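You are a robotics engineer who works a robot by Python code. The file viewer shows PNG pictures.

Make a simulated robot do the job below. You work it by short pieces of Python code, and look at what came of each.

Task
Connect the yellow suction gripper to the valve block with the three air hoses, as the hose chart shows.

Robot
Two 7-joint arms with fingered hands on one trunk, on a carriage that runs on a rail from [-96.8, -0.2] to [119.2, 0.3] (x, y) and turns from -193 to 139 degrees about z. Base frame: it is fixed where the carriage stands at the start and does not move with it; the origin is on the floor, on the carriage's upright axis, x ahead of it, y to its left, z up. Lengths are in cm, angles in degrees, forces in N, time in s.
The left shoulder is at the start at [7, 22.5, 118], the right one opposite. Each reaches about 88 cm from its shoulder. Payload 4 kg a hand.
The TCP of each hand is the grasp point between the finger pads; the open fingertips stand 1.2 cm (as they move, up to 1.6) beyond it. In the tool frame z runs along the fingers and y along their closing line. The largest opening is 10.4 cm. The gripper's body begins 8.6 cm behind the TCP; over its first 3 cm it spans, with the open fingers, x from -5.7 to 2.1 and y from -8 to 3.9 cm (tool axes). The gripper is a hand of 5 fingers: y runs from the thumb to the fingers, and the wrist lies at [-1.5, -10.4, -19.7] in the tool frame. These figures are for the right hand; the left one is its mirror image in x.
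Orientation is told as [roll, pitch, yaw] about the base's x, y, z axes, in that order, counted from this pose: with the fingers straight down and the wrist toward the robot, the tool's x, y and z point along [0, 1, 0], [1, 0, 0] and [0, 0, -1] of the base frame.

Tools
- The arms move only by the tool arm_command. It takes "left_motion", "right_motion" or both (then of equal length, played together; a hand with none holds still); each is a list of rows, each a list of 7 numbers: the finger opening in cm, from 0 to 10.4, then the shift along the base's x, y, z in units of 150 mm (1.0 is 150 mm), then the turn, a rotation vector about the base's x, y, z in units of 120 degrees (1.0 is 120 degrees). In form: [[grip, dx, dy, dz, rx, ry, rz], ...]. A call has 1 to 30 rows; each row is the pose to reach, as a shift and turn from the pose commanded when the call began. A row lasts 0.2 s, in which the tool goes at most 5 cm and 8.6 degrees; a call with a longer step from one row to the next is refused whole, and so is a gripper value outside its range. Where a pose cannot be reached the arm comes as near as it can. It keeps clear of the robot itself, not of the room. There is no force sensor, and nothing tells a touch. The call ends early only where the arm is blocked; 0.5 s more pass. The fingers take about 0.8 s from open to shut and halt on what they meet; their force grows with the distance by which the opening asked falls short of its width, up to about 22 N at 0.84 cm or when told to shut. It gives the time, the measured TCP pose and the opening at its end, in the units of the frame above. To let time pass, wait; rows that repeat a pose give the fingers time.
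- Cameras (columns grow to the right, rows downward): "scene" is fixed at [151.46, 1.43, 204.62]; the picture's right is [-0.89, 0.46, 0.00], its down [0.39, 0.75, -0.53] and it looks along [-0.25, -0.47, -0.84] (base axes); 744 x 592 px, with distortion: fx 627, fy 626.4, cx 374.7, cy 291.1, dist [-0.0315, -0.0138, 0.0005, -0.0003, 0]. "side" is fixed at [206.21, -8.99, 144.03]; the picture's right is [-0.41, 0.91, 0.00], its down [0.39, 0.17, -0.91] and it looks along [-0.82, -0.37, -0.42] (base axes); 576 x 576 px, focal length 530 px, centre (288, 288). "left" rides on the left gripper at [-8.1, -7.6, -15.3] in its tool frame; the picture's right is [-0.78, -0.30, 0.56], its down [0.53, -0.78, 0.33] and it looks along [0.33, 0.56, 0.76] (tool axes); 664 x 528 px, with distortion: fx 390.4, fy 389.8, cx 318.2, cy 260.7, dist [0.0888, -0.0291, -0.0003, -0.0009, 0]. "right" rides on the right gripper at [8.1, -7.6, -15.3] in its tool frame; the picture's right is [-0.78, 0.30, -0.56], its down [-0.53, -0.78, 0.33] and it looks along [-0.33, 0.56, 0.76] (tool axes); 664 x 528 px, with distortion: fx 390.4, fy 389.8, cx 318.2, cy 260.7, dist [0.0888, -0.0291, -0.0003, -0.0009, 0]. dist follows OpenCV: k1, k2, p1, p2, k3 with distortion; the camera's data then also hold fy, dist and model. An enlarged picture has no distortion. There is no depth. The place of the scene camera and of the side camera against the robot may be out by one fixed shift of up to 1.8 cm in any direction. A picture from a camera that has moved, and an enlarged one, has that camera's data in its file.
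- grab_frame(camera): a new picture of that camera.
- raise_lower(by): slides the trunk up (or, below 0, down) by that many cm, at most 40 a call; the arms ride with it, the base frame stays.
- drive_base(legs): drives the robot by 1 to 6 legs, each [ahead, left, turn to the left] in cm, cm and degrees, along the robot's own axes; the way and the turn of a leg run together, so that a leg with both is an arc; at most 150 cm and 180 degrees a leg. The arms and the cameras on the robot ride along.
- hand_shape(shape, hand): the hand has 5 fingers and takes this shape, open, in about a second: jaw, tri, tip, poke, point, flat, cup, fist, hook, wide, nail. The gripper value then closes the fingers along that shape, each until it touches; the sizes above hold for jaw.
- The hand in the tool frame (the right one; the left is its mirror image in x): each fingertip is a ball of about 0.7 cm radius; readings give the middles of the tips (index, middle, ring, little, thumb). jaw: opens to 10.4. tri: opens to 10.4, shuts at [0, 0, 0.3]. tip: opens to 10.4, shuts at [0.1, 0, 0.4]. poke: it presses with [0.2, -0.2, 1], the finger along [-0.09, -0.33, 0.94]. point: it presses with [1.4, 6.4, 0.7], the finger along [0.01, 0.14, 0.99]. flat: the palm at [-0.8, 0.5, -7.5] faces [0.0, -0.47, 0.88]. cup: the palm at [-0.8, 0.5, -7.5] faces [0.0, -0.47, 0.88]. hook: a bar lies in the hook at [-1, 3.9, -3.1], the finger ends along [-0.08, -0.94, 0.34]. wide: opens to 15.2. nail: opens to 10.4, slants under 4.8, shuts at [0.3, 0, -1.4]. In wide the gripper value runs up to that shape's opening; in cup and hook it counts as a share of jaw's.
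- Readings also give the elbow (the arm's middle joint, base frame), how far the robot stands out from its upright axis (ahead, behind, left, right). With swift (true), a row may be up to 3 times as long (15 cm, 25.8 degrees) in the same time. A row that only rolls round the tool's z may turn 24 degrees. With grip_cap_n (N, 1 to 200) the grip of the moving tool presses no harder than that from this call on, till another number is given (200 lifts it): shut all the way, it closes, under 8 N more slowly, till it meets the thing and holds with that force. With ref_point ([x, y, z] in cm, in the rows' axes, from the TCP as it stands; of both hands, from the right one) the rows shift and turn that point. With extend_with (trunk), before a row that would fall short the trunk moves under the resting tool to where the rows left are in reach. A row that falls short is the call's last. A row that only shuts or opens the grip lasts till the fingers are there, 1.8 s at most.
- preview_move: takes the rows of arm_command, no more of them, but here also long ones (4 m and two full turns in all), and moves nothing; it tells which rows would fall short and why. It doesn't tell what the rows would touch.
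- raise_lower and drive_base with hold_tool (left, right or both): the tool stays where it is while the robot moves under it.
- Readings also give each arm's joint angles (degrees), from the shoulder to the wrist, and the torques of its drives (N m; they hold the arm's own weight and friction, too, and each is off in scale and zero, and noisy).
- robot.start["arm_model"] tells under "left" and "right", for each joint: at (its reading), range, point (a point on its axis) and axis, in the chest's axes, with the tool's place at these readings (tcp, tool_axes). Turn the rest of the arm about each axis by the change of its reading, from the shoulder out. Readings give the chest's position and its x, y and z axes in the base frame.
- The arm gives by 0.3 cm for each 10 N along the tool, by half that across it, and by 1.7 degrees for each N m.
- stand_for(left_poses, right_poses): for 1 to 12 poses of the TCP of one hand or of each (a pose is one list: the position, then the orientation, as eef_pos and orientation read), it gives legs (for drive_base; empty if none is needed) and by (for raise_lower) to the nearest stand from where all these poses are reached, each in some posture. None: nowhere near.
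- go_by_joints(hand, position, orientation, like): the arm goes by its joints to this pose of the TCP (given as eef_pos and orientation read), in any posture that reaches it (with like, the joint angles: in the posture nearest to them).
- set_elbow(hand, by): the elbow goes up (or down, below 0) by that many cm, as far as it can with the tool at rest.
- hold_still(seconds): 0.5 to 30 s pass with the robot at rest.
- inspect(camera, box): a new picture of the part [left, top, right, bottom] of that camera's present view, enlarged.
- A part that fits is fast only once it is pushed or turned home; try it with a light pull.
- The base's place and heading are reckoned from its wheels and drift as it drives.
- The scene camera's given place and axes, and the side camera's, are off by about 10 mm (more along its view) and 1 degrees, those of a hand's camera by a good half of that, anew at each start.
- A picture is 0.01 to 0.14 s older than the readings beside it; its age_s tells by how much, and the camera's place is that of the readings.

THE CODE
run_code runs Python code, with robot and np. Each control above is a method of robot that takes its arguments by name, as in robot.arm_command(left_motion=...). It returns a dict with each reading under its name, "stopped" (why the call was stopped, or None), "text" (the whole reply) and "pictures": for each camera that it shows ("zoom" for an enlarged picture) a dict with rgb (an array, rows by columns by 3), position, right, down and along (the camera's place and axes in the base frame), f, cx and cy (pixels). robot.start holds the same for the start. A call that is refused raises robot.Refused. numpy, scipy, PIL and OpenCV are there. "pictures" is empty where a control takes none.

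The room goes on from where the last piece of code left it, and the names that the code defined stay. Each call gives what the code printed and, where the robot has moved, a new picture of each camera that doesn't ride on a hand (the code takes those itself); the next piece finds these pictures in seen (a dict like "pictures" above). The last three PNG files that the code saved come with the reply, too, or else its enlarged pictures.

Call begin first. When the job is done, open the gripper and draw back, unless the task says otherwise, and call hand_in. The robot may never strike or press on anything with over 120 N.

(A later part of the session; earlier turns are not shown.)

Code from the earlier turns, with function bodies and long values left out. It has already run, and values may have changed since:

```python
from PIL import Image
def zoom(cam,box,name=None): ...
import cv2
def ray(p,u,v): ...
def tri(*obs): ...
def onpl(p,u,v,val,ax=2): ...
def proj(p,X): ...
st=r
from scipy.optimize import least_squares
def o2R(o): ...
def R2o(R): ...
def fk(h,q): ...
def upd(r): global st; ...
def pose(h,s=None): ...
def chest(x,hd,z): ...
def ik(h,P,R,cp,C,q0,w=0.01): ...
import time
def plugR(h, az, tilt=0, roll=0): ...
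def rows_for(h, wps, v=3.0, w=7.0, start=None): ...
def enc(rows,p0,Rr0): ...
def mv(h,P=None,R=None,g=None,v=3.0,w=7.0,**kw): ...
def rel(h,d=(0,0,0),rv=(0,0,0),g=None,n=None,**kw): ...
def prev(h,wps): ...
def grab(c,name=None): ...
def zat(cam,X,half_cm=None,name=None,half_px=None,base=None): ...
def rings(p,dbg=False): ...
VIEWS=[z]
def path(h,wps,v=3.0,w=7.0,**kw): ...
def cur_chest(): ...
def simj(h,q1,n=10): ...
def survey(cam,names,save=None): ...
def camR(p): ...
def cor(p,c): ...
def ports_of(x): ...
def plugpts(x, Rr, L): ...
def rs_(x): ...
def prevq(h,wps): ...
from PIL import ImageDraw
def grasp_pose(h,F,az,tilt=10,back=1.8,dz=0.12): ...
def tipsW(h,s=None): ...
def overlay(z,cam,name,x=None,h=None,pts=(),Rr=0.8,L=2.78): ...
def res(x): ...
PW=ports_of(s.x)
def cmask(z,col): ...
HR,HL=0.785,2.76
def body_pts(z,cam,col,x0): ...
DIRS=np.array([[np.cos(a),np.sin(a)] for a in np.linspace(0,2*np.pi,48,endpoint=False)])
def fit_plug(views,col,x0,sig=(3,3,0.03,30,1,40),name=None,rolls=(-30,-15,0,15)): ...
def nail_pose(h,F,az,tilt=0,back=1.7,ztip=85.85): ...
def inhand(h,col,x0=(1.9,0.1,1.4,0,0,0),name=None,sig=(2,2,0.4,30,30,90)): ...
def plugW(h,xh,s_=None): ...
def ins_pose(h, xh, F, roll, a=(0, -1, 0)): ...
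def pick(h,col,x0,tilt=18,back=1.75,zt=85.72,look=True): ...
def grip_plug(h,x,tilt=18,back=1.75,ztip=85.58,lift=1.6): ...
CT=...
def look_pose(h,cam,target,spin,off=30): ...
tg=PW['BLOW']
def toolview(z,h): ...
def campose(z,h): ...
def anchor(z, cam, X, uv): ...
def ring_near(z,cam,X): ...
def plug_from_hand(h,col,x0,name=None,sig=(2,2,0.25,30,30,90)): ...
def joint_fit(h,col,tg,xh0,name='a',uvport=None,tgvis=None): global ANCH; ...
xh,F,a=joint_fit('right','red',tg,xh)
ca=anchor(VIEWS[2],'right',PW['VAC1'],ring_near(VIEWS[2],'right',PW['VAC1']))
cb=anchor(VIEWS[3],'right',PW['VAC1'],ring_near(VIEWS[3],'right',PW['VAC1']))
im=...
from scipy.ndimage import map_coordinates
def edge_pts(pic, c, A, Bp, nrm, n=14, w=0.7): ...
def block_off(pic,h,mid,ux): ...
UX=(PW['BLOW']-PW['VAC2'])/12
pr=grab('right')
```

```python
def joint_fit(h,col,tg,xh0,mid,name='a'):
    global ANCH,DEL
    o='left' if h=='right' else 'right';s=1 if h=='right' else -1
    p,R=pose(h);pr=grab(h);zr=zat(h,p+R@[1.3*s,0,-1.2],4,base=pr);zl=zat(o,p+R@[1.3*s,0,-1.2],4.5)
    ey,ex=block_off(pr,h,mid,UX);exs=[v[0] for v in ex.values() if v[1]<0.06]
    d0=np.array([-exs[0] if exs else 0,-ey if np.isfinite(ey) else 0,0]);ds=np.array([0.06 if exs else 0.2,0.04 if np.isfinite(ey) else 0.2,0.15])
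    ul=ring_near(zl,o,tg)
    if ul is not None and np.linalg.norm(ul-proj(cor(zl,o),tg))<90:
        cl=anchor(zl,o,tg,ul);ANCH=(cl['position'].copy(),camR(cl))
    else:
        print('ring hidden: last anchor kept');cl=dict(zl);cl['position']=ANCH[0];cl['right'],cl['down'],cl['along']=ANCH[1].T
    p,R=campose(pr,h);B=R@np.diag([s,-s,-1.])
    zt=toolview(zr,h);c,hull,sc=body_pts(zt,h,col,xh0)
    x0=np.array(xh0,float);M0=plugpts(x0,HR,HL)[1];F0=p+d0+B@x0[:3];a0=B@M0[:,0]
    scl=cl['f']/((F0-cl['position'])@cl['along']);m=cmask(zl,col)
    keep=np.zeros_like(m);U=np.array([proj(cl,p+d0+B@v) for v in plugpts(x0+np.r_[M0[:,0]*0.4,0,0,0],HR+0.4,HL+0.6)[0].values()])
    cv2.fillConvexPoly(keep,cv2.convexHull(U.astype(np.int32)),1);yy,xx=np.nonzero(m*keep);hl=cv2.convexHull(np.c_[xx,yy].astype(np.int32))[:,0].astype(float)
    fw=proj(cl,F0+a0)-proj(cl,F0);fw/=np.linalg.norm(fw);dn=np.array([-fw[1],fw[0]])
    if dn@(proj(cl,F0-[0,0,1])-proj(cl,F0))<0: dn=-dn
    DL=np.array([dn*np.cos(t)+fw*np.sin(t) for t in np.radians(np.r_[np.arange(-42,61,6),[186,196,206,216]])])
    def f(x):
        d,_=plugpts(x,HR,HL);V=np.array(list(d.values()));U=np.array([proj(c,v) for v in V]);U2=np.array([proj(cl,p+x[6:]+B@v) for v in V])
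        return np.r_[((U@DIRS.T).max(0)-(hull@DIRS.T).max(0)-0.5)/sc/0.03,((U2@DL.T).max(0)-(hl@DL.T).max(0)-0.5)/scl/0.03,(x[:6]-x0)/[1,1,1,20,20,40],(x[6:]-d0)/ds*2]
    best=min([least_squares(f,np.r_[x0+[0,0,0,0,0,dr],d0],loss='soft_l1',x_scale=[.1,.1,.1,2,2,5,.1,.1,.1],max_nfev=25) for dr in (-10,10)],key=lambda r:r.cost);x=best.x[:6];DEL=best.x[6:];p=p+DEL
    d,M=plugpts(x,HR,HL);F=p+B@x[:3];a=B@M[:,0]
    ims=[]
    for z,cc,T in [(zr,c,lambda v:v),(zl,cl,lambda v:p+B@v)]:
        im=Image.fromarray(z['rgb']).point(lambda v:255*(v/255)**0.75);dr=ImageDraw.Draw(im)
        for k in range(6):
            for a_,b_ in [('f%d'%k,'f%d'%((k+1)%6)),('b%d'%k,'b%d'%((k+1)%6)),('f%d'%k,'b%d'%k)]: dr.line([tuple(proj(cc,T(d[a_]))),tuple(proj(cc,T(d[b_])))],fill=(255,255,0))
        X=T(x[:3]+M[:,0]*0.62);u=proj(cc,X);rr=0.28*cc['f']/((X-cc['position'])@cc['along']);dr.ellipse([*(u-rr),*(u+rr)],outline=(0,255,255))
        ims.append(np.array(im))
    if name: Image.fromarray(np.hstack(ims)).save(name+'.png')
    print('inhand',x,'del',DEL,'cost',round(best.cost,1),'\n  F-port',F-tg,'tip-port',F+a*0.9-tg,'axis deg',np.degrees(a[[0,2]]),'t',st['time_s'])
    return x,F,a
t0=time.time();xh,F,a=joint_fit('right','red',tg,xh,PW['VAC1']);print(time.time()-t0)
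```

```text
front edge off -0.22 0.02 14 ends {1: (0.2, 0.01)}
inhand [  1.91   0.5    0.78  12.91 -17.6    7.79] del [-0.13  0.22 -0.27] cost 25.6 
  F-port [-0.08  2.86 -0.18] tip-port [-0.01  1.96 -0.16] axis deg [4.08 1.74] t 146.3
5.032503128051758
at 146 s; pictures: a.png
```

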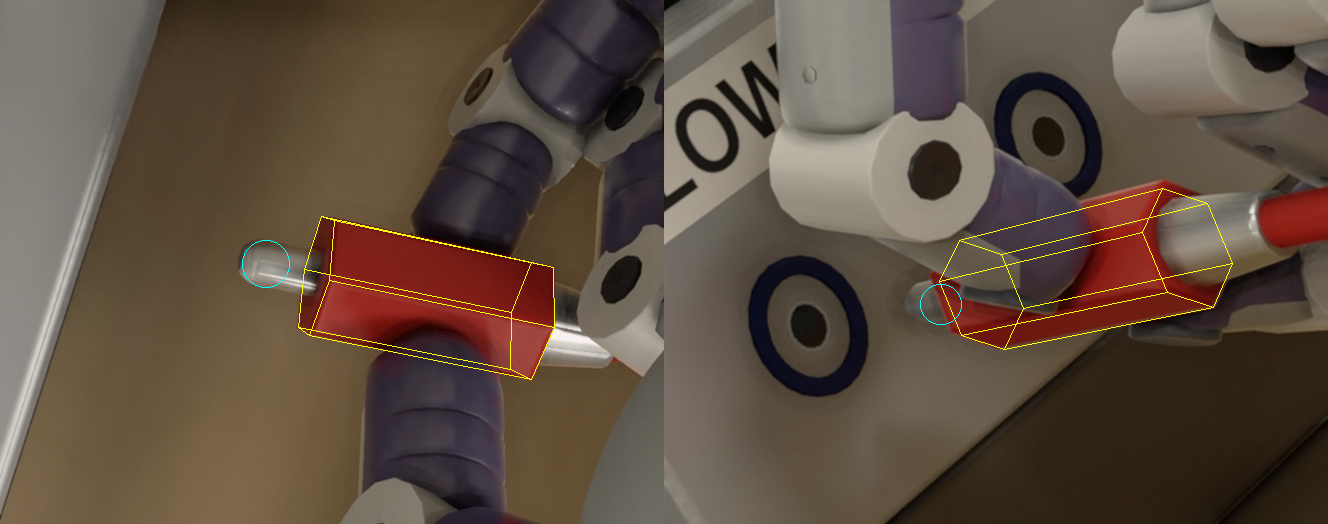

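```python
def servo(h,F,a,tg,gap,bias=(0,0,0),n=None,gain=1.0):
    tip=F+a*0.92;k=np.cross(a,[0,-1,0]);rv=np.degrees(k)*gain
    d=tg+[0,gap,0]+np.array(bias)-tip;p,R=pose(h)
    print('move',d,'rot',rv)
    return rel(h,d,rv,n=n or max(3,int(np.linalg.norm(d)/0.5)),ref_point=list(map(float,tip-DEL-p)))
servo('right',F,a,tg,0.55,bias=(-0.1,0,-0.05));print(st['right_joint angles'],[l for l in st['text'].split('\n') if 'reach' in l])
xh,F,a=joint_fit('right','red',tg,xh,PW['VAC1'])
```

```text
move [-0.09 -1.39  0.1 ] rot [ 1.74  0.   -4.08]
right at [126.19 -55.57  90.49] [  8.   38.4 164.5] gap 0.76
[44.2, 10.5, -52.8, 86.8, 35.1, -103.8, 172.4] []
front edge off -0.08 0.01 14 ends {1: (0.18, 0.01)}
ring hidden: last anchor kept
inhand [  1.86   0.46   0.67  12.67 -20.33   3.53] del [-0.16  0.08 -0.12] cost 48.6 
  F-port [ 0.03  1.58 -0.15] tip-port [ 0.05  0.68 -0.19] axis deg [ 1.5  -2.48] t 147.3
at 147 s; pictures: scene, side, a.png
```

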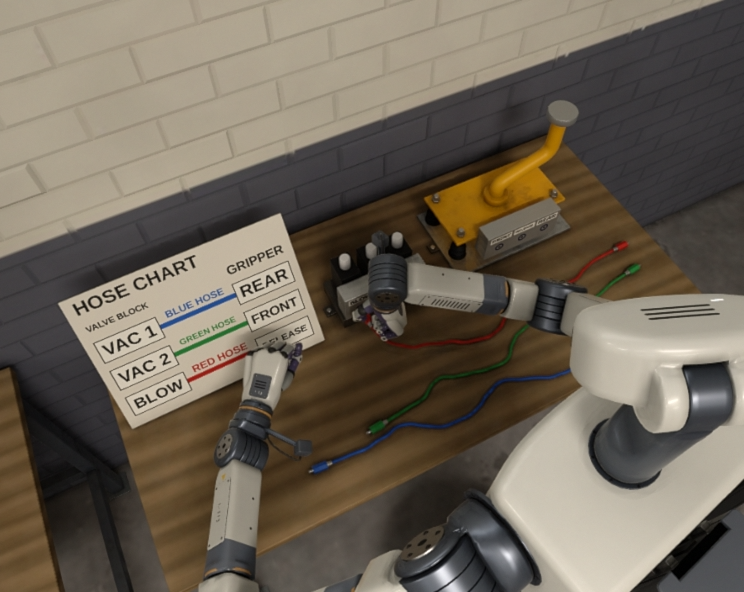

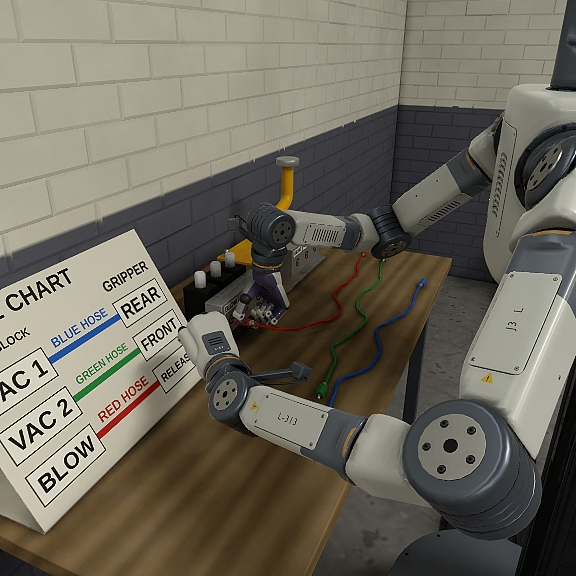

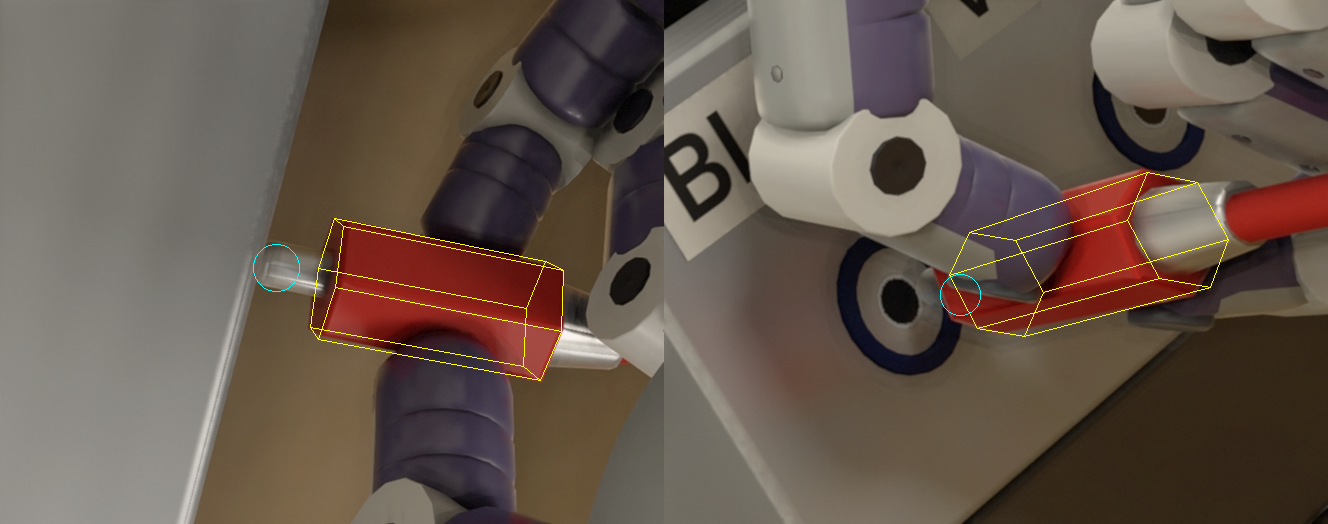

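```python
from scipy.signal import fftconvolve
def ring_near(z,cam,X,rad=70):
    c=cor(z,cam);im=cv2.GaussianBlur(z['rgb'].astype(np.float32),(0,0),1.0);R_,G_,B_=im[...,0],im[...,1],im[...,2];s_=im.sum(2)+30
    m=(((B_-np.maximum(R_,G_))/s_>0.07)&(abs(G_-R_)/s_<0.07)&(R_<G_+2)&(s_<190)).astype(np.float32)
    u=proj(c,X);N=int(1.5*c['f']/((X-c['position'])@c['along']))+4;T=np.zeros((2*N+1,2*N+1),np.float32)
    for r_,val in [(1.12,-0.5),(1.0,1),(0.78,-0.5),(0.6,0)]:
        U=np.array([proj(c,X+r_*(np.cos(t)*UX+np.sin(t)*np.array([0,0,1]))) for t in np.linspace(0,2*np.pi,48)])-u+N
        cv2.fillPoly(T,[np.round(U*16).astype(np.int32)],val,shift=4)
    S_=fftconvolve(m,T[::-1,::-1],'same');yy,xx=np.mgrid[:m.shape[0],:m.shape[1]];S_[np.hypot(xx-u[0],yy-u[1])>rad]=-1e9
    j,i=np.unravel_index(np.argmax(S_),S_.shape);q=S_[j,i]/(T>0).sum();print('ring',i,j,'q',round(float(q),2),'pred',u)
    return np.array([i,j],float) if q>0.2 else None
xh,F,a=joint_fit('right','red',tg,xh,PW['VAC1'])
```

```text
front edge off -0.08 0.01 14 ends {1: (0.18, 0.01)}
ring 233 304 q 0.56 pred [212.3  307.67]
inhand [  1.88   0.49   0.74  13.33 -18.31   4.92] del [-0.19  0.1  -0.05] cost 44.7 
  F-port [-0.02  1.59  0.  ] tip-port [-0.01  0.69 -0.01] axis deg [ 0.84 -0.47] t 147.3
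at 147 s; pictures: a.png
```

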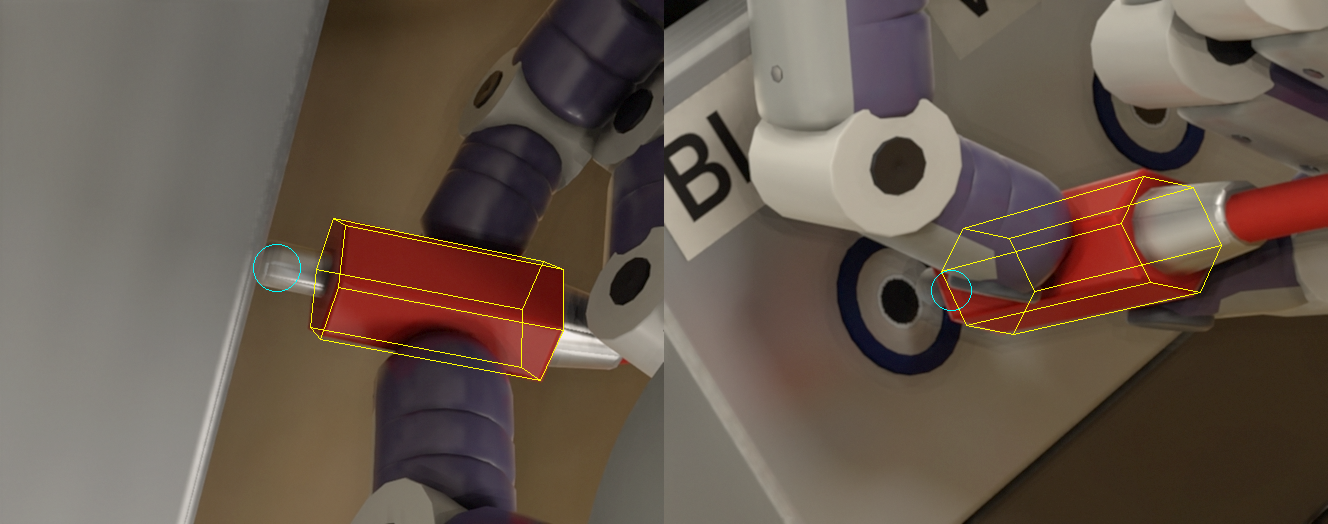

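```python
def look2(h,name='a'):
    o='left' if h=='right' else 'right';s=1 if h=='right' else -1
    p,R=pose(h);zr=zat(h,p+R@[1.3*s,0,-1.2],4);zl=zat(o,p+R@[1.3*s,0,-1.2],4.5)
    Image.fromarray(np.hstack([zr['rgb'],zl['rgb']])).point(lambda v:255*(v/255)**0.75).save(name+'.png')
    print('cam tcp',campose(zr,h)[0],'tq',st[h+'_joint torques'],'tips',np.array(st[h+'_fingertips'])[[0,4]].ravel());return zr,zl
look2('right','a')
rel('right',[-0.06,-1.0,0],n=5)
look2('right','b');
```

```text
cam tcp [126.16 -55.41  90.37] tq [11.29, -3.49, 5.03, 4.6, -0.12, 0.08, -0.01] tips [ 0.33  1.1  -1.25  0.14 -1.41 -1.49]
right at [126.07 -56.31  90.56] [  8.1  38.4 164.6] gap 0.77
cam tcp [126.07 -56.38  90.59] tq [13.2, -2.59, 6.14, 4.4, -0.88, 0.34, 0.16] tips [ 0.33  1.1  -1.25  0.14 -1.41 -1.49]
at 149 s; pictures: scene, side, a.png, b.png
```

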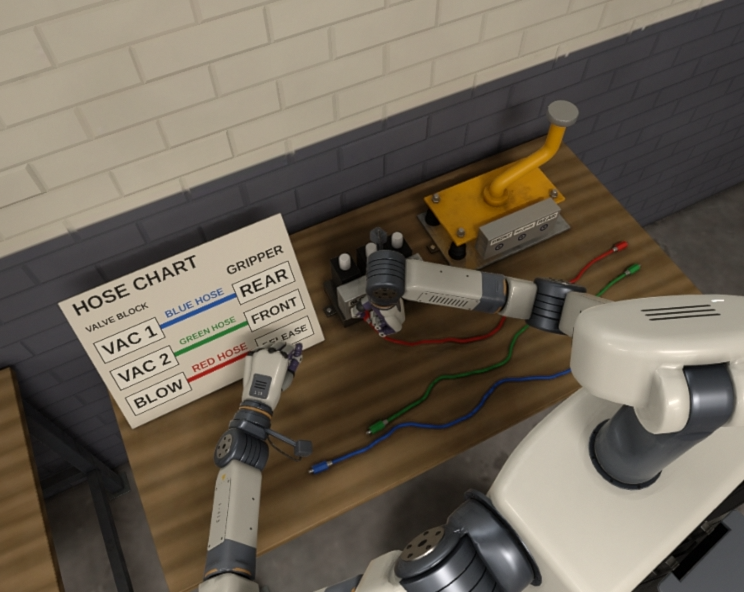

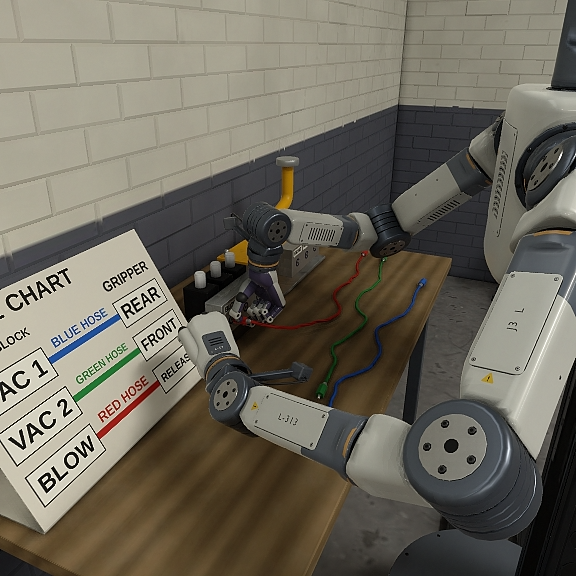

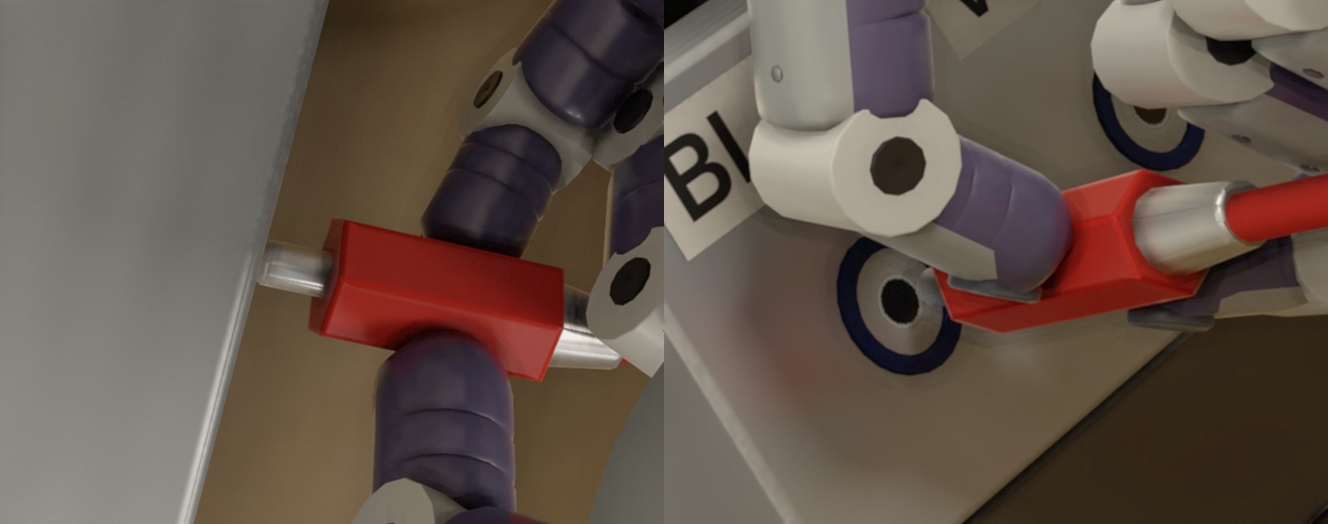

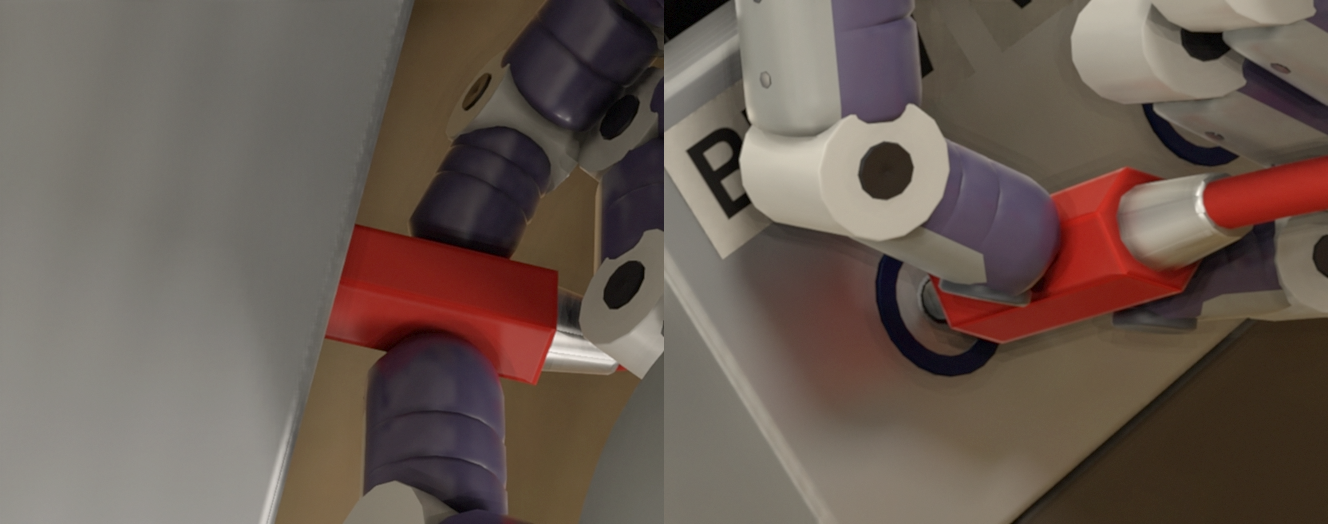

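```python
rel('right',[0,-0.5,0],n=3,grip_cap_n=15)
look2('right','b');
```

```text
right at [125.96 -56.77  90.39] [  7.8  38.1 164.2] gap 0.58
cam tcp [125.86 -56.5   90.17] tq [16.13, -2.88, 7.7, 5.28, -1.97, 1.38, 0.15] tips [ 0.9   0.86 -1.3   0.14 -1.17 -1.55]
at 150 s; pictures: scene, side, b.png
```

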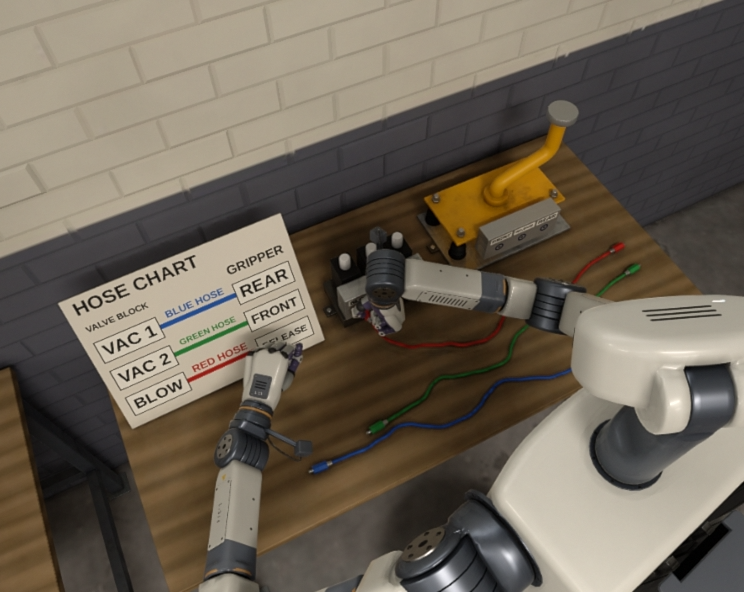

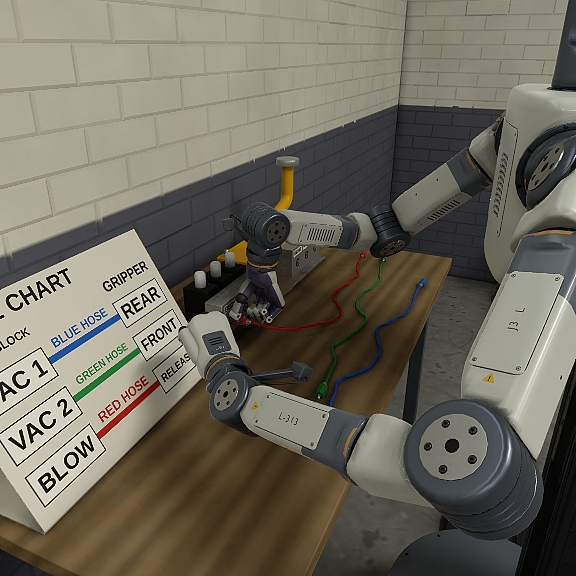

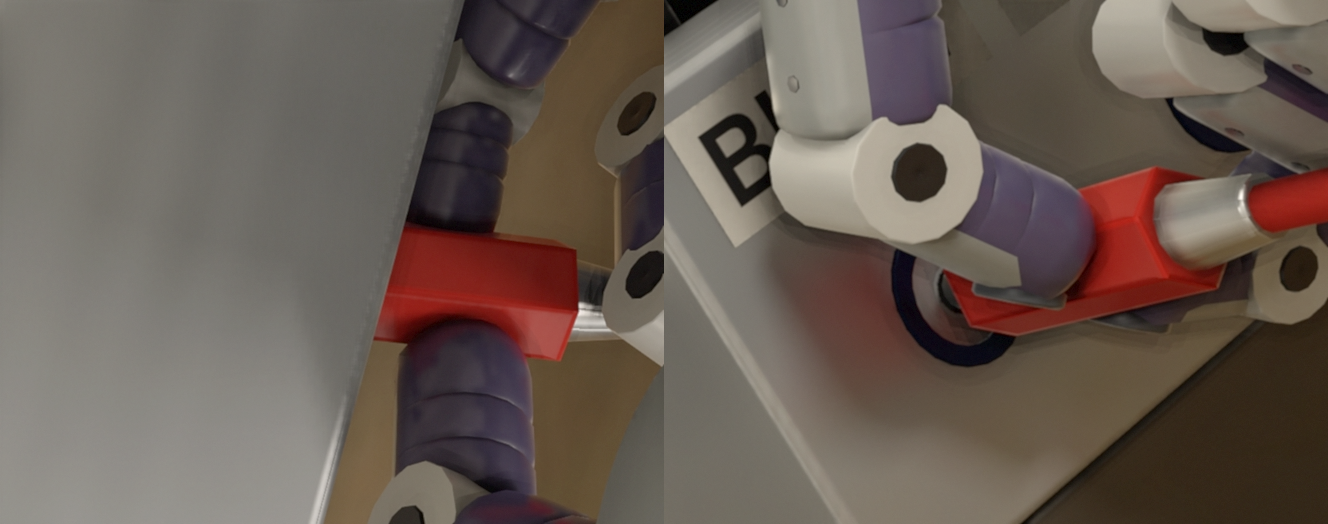

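```python
rel('right',[0,0.35,0],n=2,grip_cap_n=10)
Pl2,Rl2=look_pose('left',tg+[27,6,3.5],tg+[0,1.5,0],135)
print(Pl2,Pl2+Rl2@[1.5,-10.4,-19.7])
Pm,Rm=look_pose('left',tg+[27,15,7],tg+[0,1.5,0],90)
print(Pm,prevq('left',[(Pm,Rm,None),(Pl2,Rl2,None)]))
# hand box corners against the chart plane
def chart_clear(P,R):
    pts=[P+R@np.array([x,y,z]) for x in (-2.8,5.8) for y in (-5.2,4.1) for z in (-12.9,-1.2)]+[P+R@np.array([1.5,-10.4,-19.7]),P+R@CT['left'][0]]
    n=np.array([0,27,14.6]);n=n/np.linalg.norm(n);return np.round([(q-[134,-58.5,85])@n for q in pts],1),min(q[2] for q in pts)
print(chart_clear(Pl2,Rl2),chart_clear(Pm,Rm))
```

```text
right at [126.1  -56.77  90.36] [  8.3  38.4 164.6] gap 0.59
[135.52 -56.65 102.62] [157.81 -55.77 103.76]
[139.56 -56.99 102.2 ] every row is in reach
(array([11.6,  5.7, 19.5, 13.7, 13. ,  7.1, 20.9, 15. , 11.3, 10. ]), np.float64(94.90621435609324)) (array([17.3,  8.4, 22.5, 13.7, 14.4,  5.6, 19.6, 10.8, 18.1, 19.5]), np.float64(97.49833025581732))
at 151 s; pictures: scene, side
```

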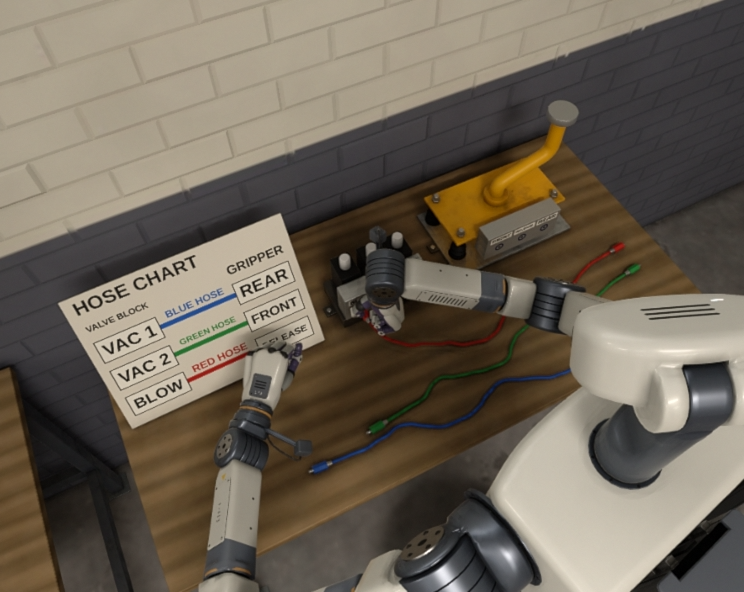

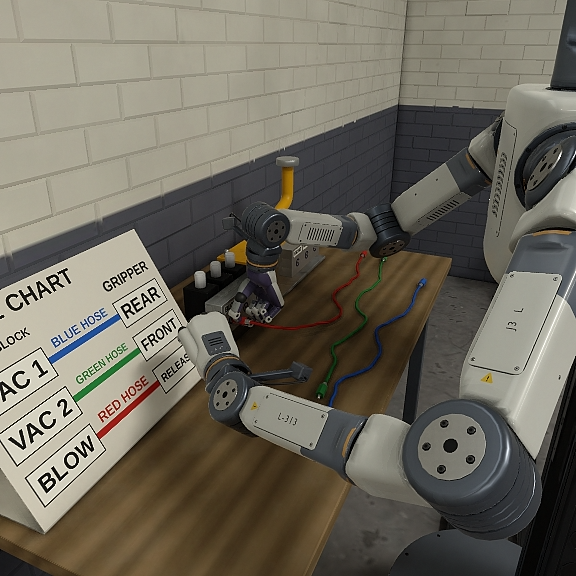

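```python
path('left',[(Pm,Rm,None),(Pl2,Rl2,None)],v=3,w=8)
zr,zl=look2('right','a');grab('left','b');
```

```text
left at [135.52 -56.58 102.77] [ 81.7 -17.2 122.6] err 0.16 0.4 gap 9.59 q [ 54.  30. -60.  54. -26.  88.   8.] elb [161. -24. 111.]
cam tcp [126.1  -56.72  90.43] tq [11.06, -3.5, 4.46, 4.74, 0.34, -0.08, -0.08] tips [ 0.36  0.92 -1.19  0.09 -1.39 -1.45]
at 154 s; pictures: scene, side, a.png, b.png
```

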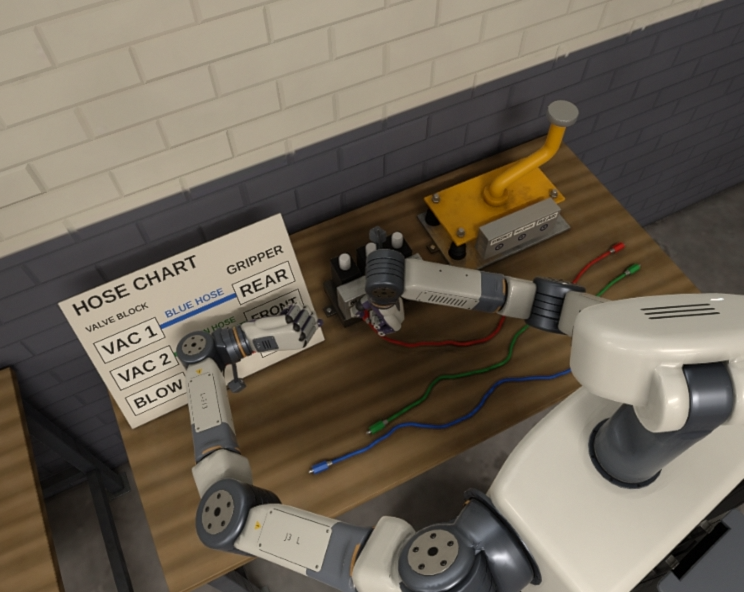

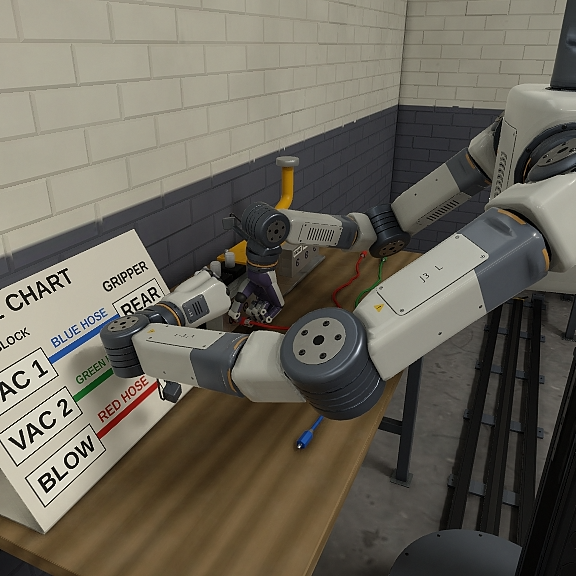

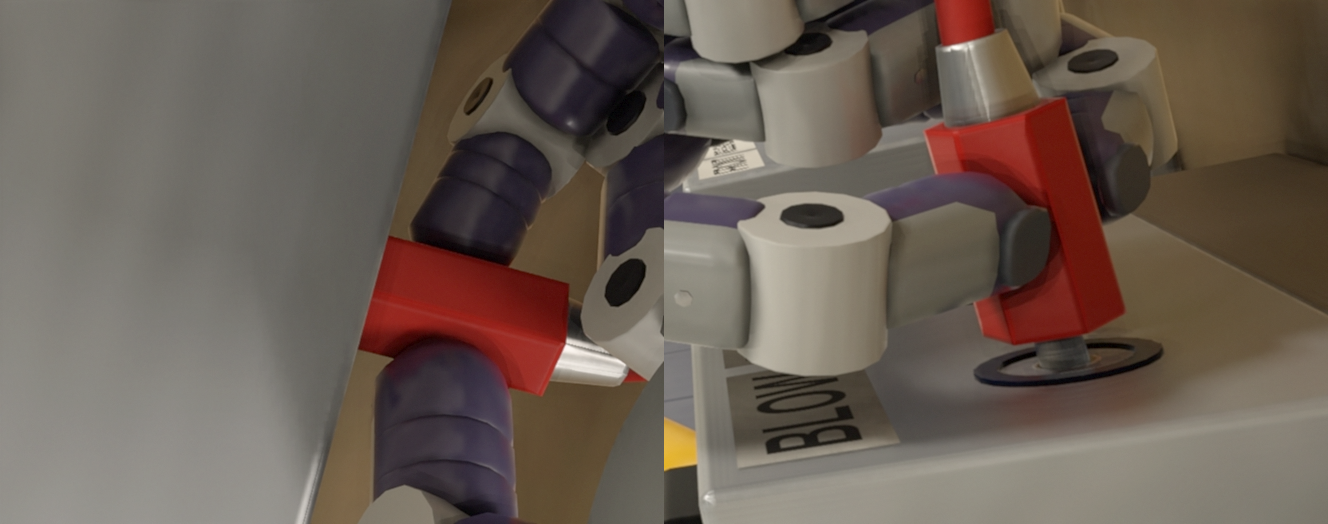

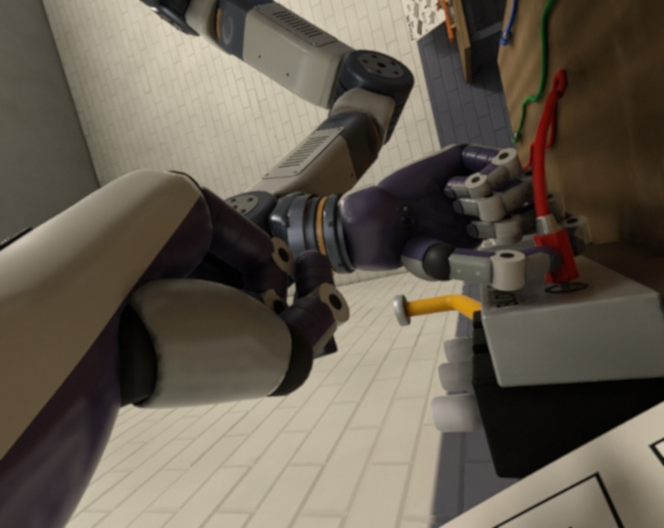

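```python
rel('right',[0,-0.2,-0.3],n=3)
zr,zl=look2('right','a')
```

```text
right at [126.12 -56.74  90.21] [  8.4  38.4 164.6] gap 0.6
cam tcp [126.19 -56.81  90.2 ] tq [11.38, -1.96, 4.61, 4.35, -0.31, 0.02, 0.09] tips [ 0.36  0.92 -1.19 -0.01 -1.43 -1.53]
at 155 s; pictures: scene, side, a.png
```

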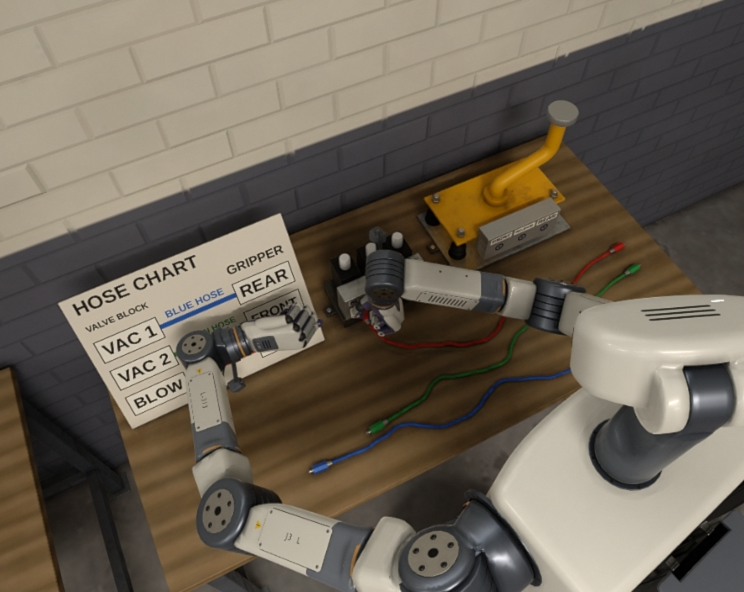

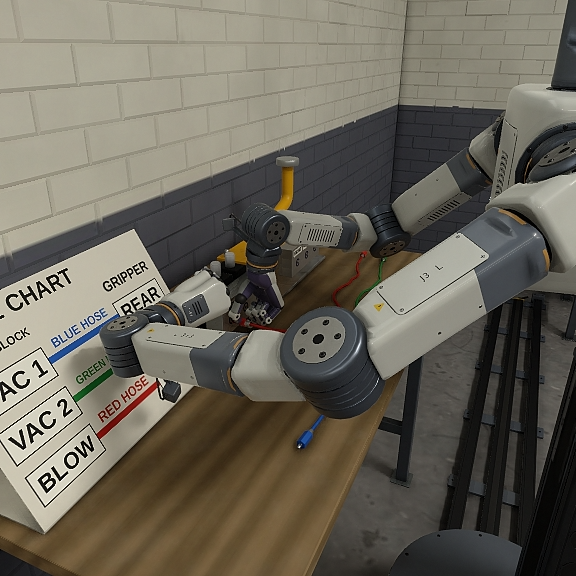

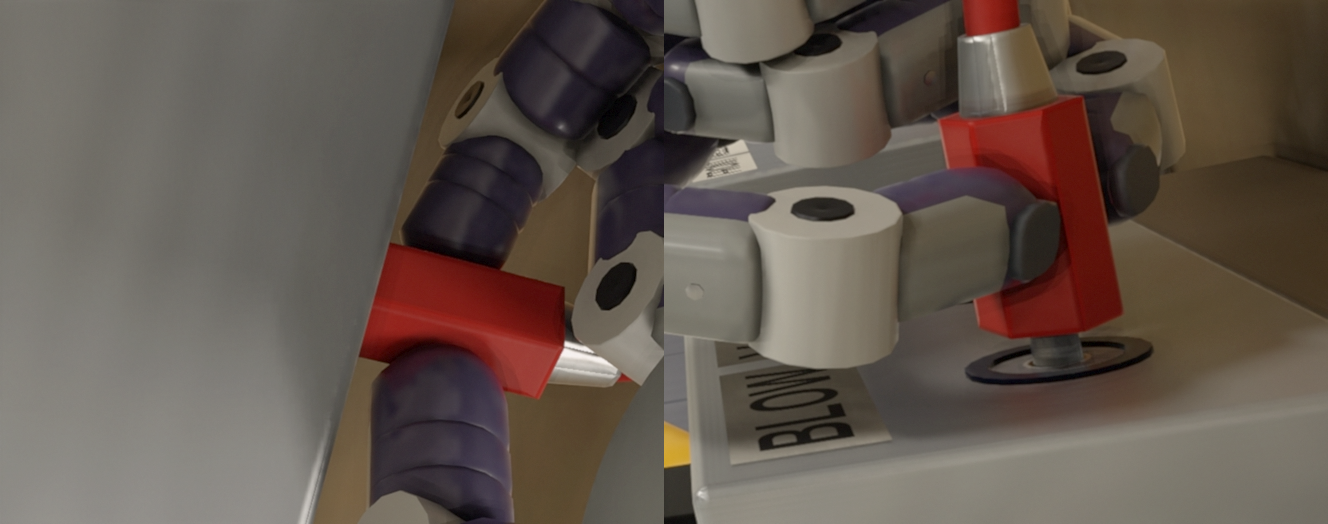

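```python
rel('right',[0,-0.65,-0.05],n=1,grip_cap_n=14)
zr,zl=look2('right','a')
rel('right',[0,0.3,0],n=1,grip_cap_n=10)
zr,zl=look2('right','b')
```

```text
right at [125.99 -56.98  90.26] [  8.2  38.3 164.5] gap 0.62
cam tcp [126.11 -56.99  90.12] tq [13.86, 0.35, 6.75, 4.37, -1.96, 0.97, 0.28] tips [ 0.37  0.98 -1.33 -0.08 -1.25 -1.6 ]
right at [126.08 -56.97  90.22] [  8.4  38.4 164.5] gap 0.57
cam tcp [126.19 -56.87  90.21] tq [12.32, -0.83, 5.68, 4.3, -0.79, 0.38, 0.05] tips [ 0.4   0.92 -1.3  -0.01 -1.29 -1.54]
at 157 s; pictures: scene, side, a.png, b.png
```

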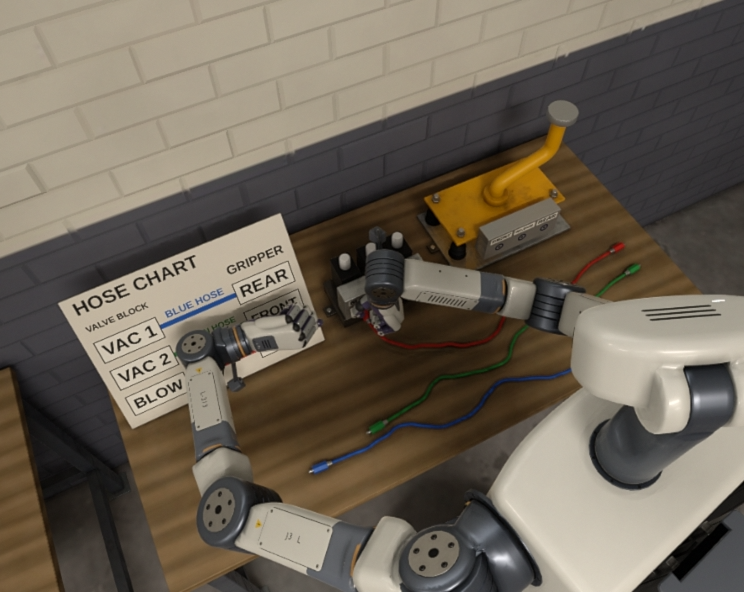

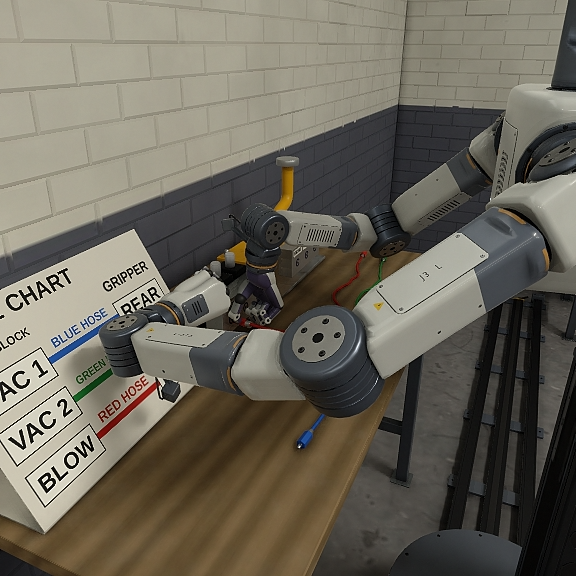

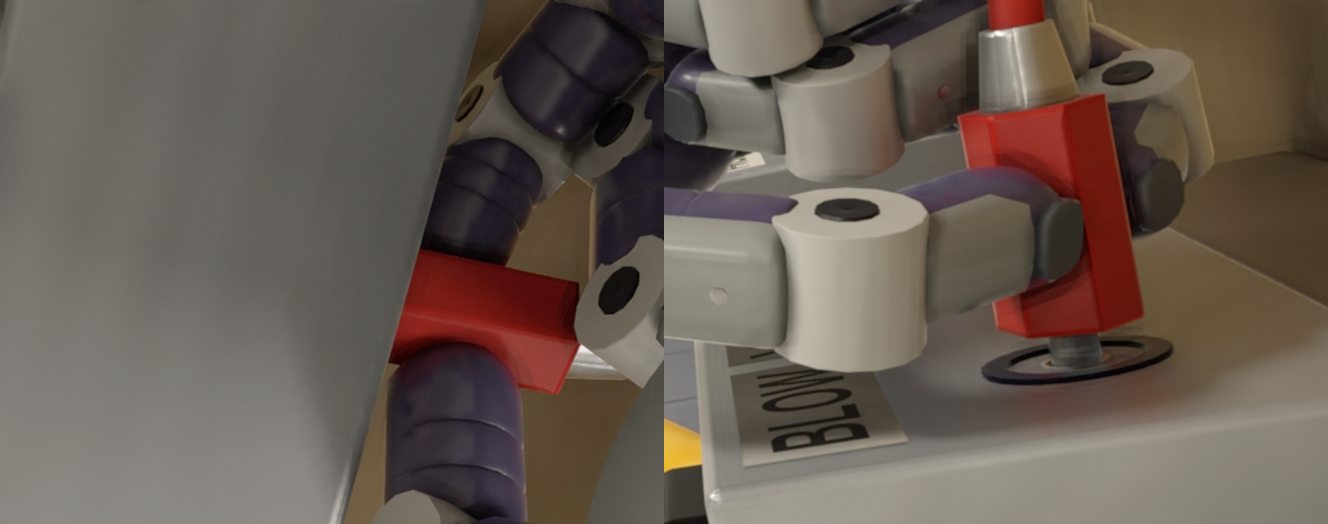

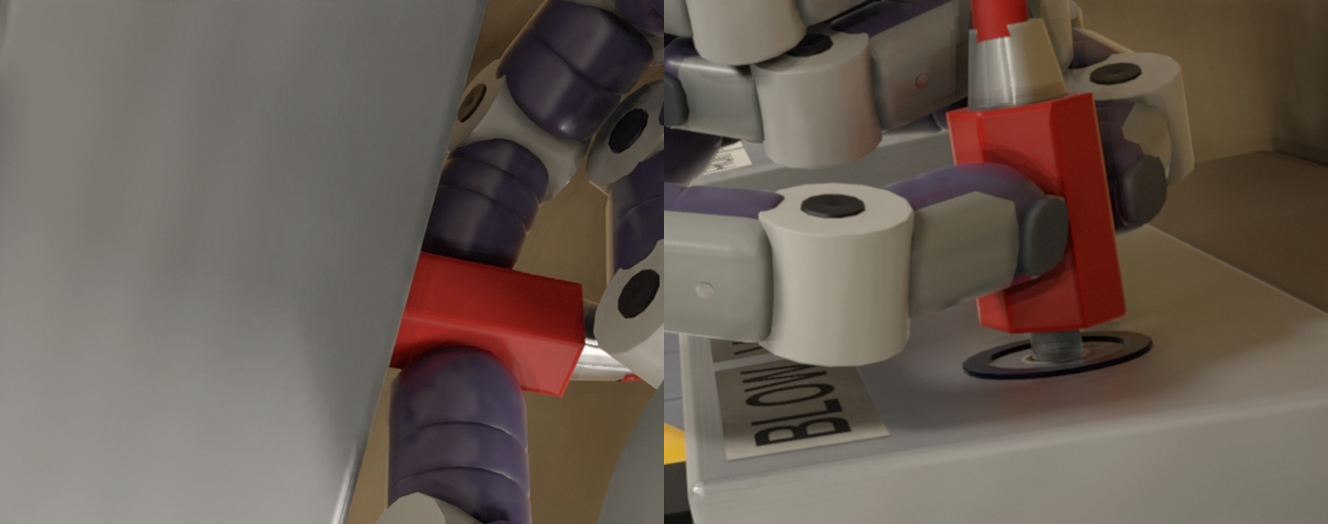

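```python
def jac(h,q,off=(1.0,0,-1.2)):
    cp,C=cur_chest();s=1 if h=='right' else -1;off=np.array(off)*[s,1,1]
    def f(q): p,R,_=fk(h,q);return C@(p+R@off)
    return np.array([(f(q+np.eye(7)[i]*0.01)-f(q))/np.radians(0.01)/100 for i in range(7)]).T
def force(h,tq,tq0):
    J=jac(h,np.array(st[h+'_joint angles']));W=np.diag(1/np.array([.6,.6,.4,.3,.15,.1,.06]))
    d=np.array(tq)-tq0;F=np.linalg.lstsq(W@J.T,W@d,rcond=None)[0];return F,(J.T@F-d).round(2)
tq0=np.array([11.29,-3.49,5.03,4.6,-0.12,0.08,-0.01])
for tq in ([13.2,-2.59,6.14,4.4,-0.88,0.34,0.16],[16.13,-2.88,7.7,5.28,-1.97,1.38,0.15],[11.06,-3.5,4.46,4.74,0.34,-0.08,-0.08],[11.38,-1.96,4.61,4.35,-0.31,0.02,0.09],[13.86,0.35,6.75,4.37,-1.96,0.97,0.28],[12.32,-0.83,5.68,4.3,-0.79,0.38,0.05]): print(force('right',tq,tq0))
z=zat('left',tg+[0,0.4,0],2,'a')
xh,F,a=joint_fit('right','red',tg,xh,PW['VAC1'],'b')
```

```text
(array([-0.89, -3.51,  1.45]), array([ 0.04,  0.29,  0.03,  0.02, -0.02, -0.01, -0.08]))
(array([ 1.12, -9.07,  4.29]), array([ 0.7 ,  0.37,  0.18, -0.25,  0.18,  0.  , -0.03]))
(array([ 0.17,  1.91, -0.15]), array([-0.52, -0.54,  0.12,  0.07, -0.1 , -0.01,  0.03]))
(array([-0.88, -0.9 , -0.64]), array([-0.15, -0.7 ,  0.52, -0.22, -0.04, -0.04, -0.06]))
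(array([-0.85, -9.18,  0.86]), array([ 1.12, -1.2 ,  0.51, -0.73,  0.07, -0.08, -0.1 ]))
(array([-0.65, -3.75, -0.18]), array([ 0.18, -1.33,  0.16, -0.31, -0.06, -0.05,  0.03]))
front edge off -0.16 0.18 14 ends {1: (0.36, 0.01)}
ring 389 356 q 0.03 pred [345.16 317.14]
ring hidden: last anchor kept
inhand [ -0.81  -1.5   -2.31   8.24 -33.    -7.47] del [-0.52  0.17  3.73] cost 178.5 
  F-port [ 0.82  2.19 -0.28] tip-port [ 0.91  1.32 -0.51] axis deg [  5.77 -14.55] t 156.8
at 157 s; pictures: a.png, b.png
```

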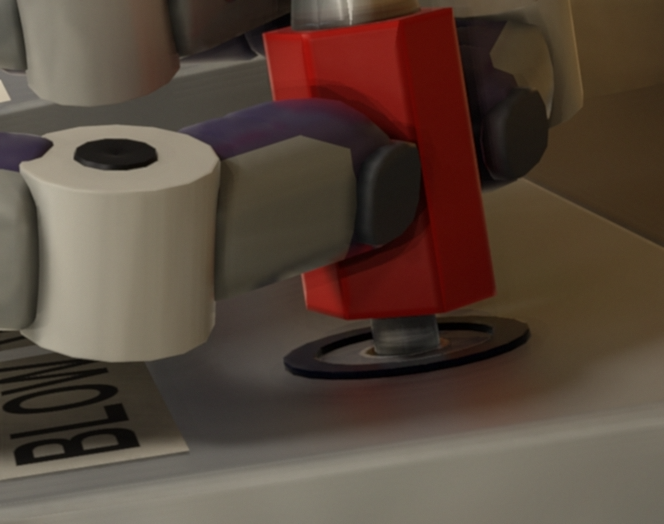

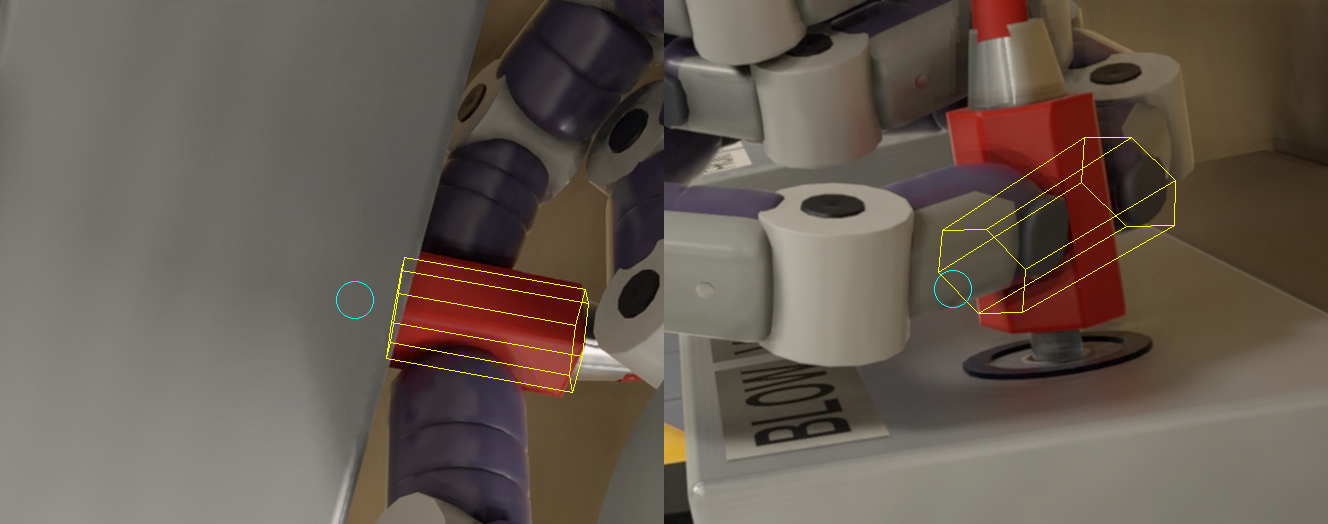

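```python
xh=np.array([1.6,0.5,0.8,13,-18,5.])
rel('right',[0,0.55,0],n=2)
print(force('right',st['right_joint torques'],tq0))
zr,zl=look2('right','a')
```

```text
right at [126.04 -56.83  90.18] [  8.5  38.4 164.6] gap 0.6
(array([-1.3 ,  3.48, -1.38]), array([-0.22,  0.06,  0.5 , -0.08, -0.  , -0.02, -0.09]))
cam tcp [126.14 -56.85  90.19] tq [9.46, -3.45, 3.55, 4.4, 0.42, -0.55, 0.06] tips [ 0.3   0.84 -1.3   0.05 -1.33 -1.46]
at 157 s; pictures: scene, side, a.png
```

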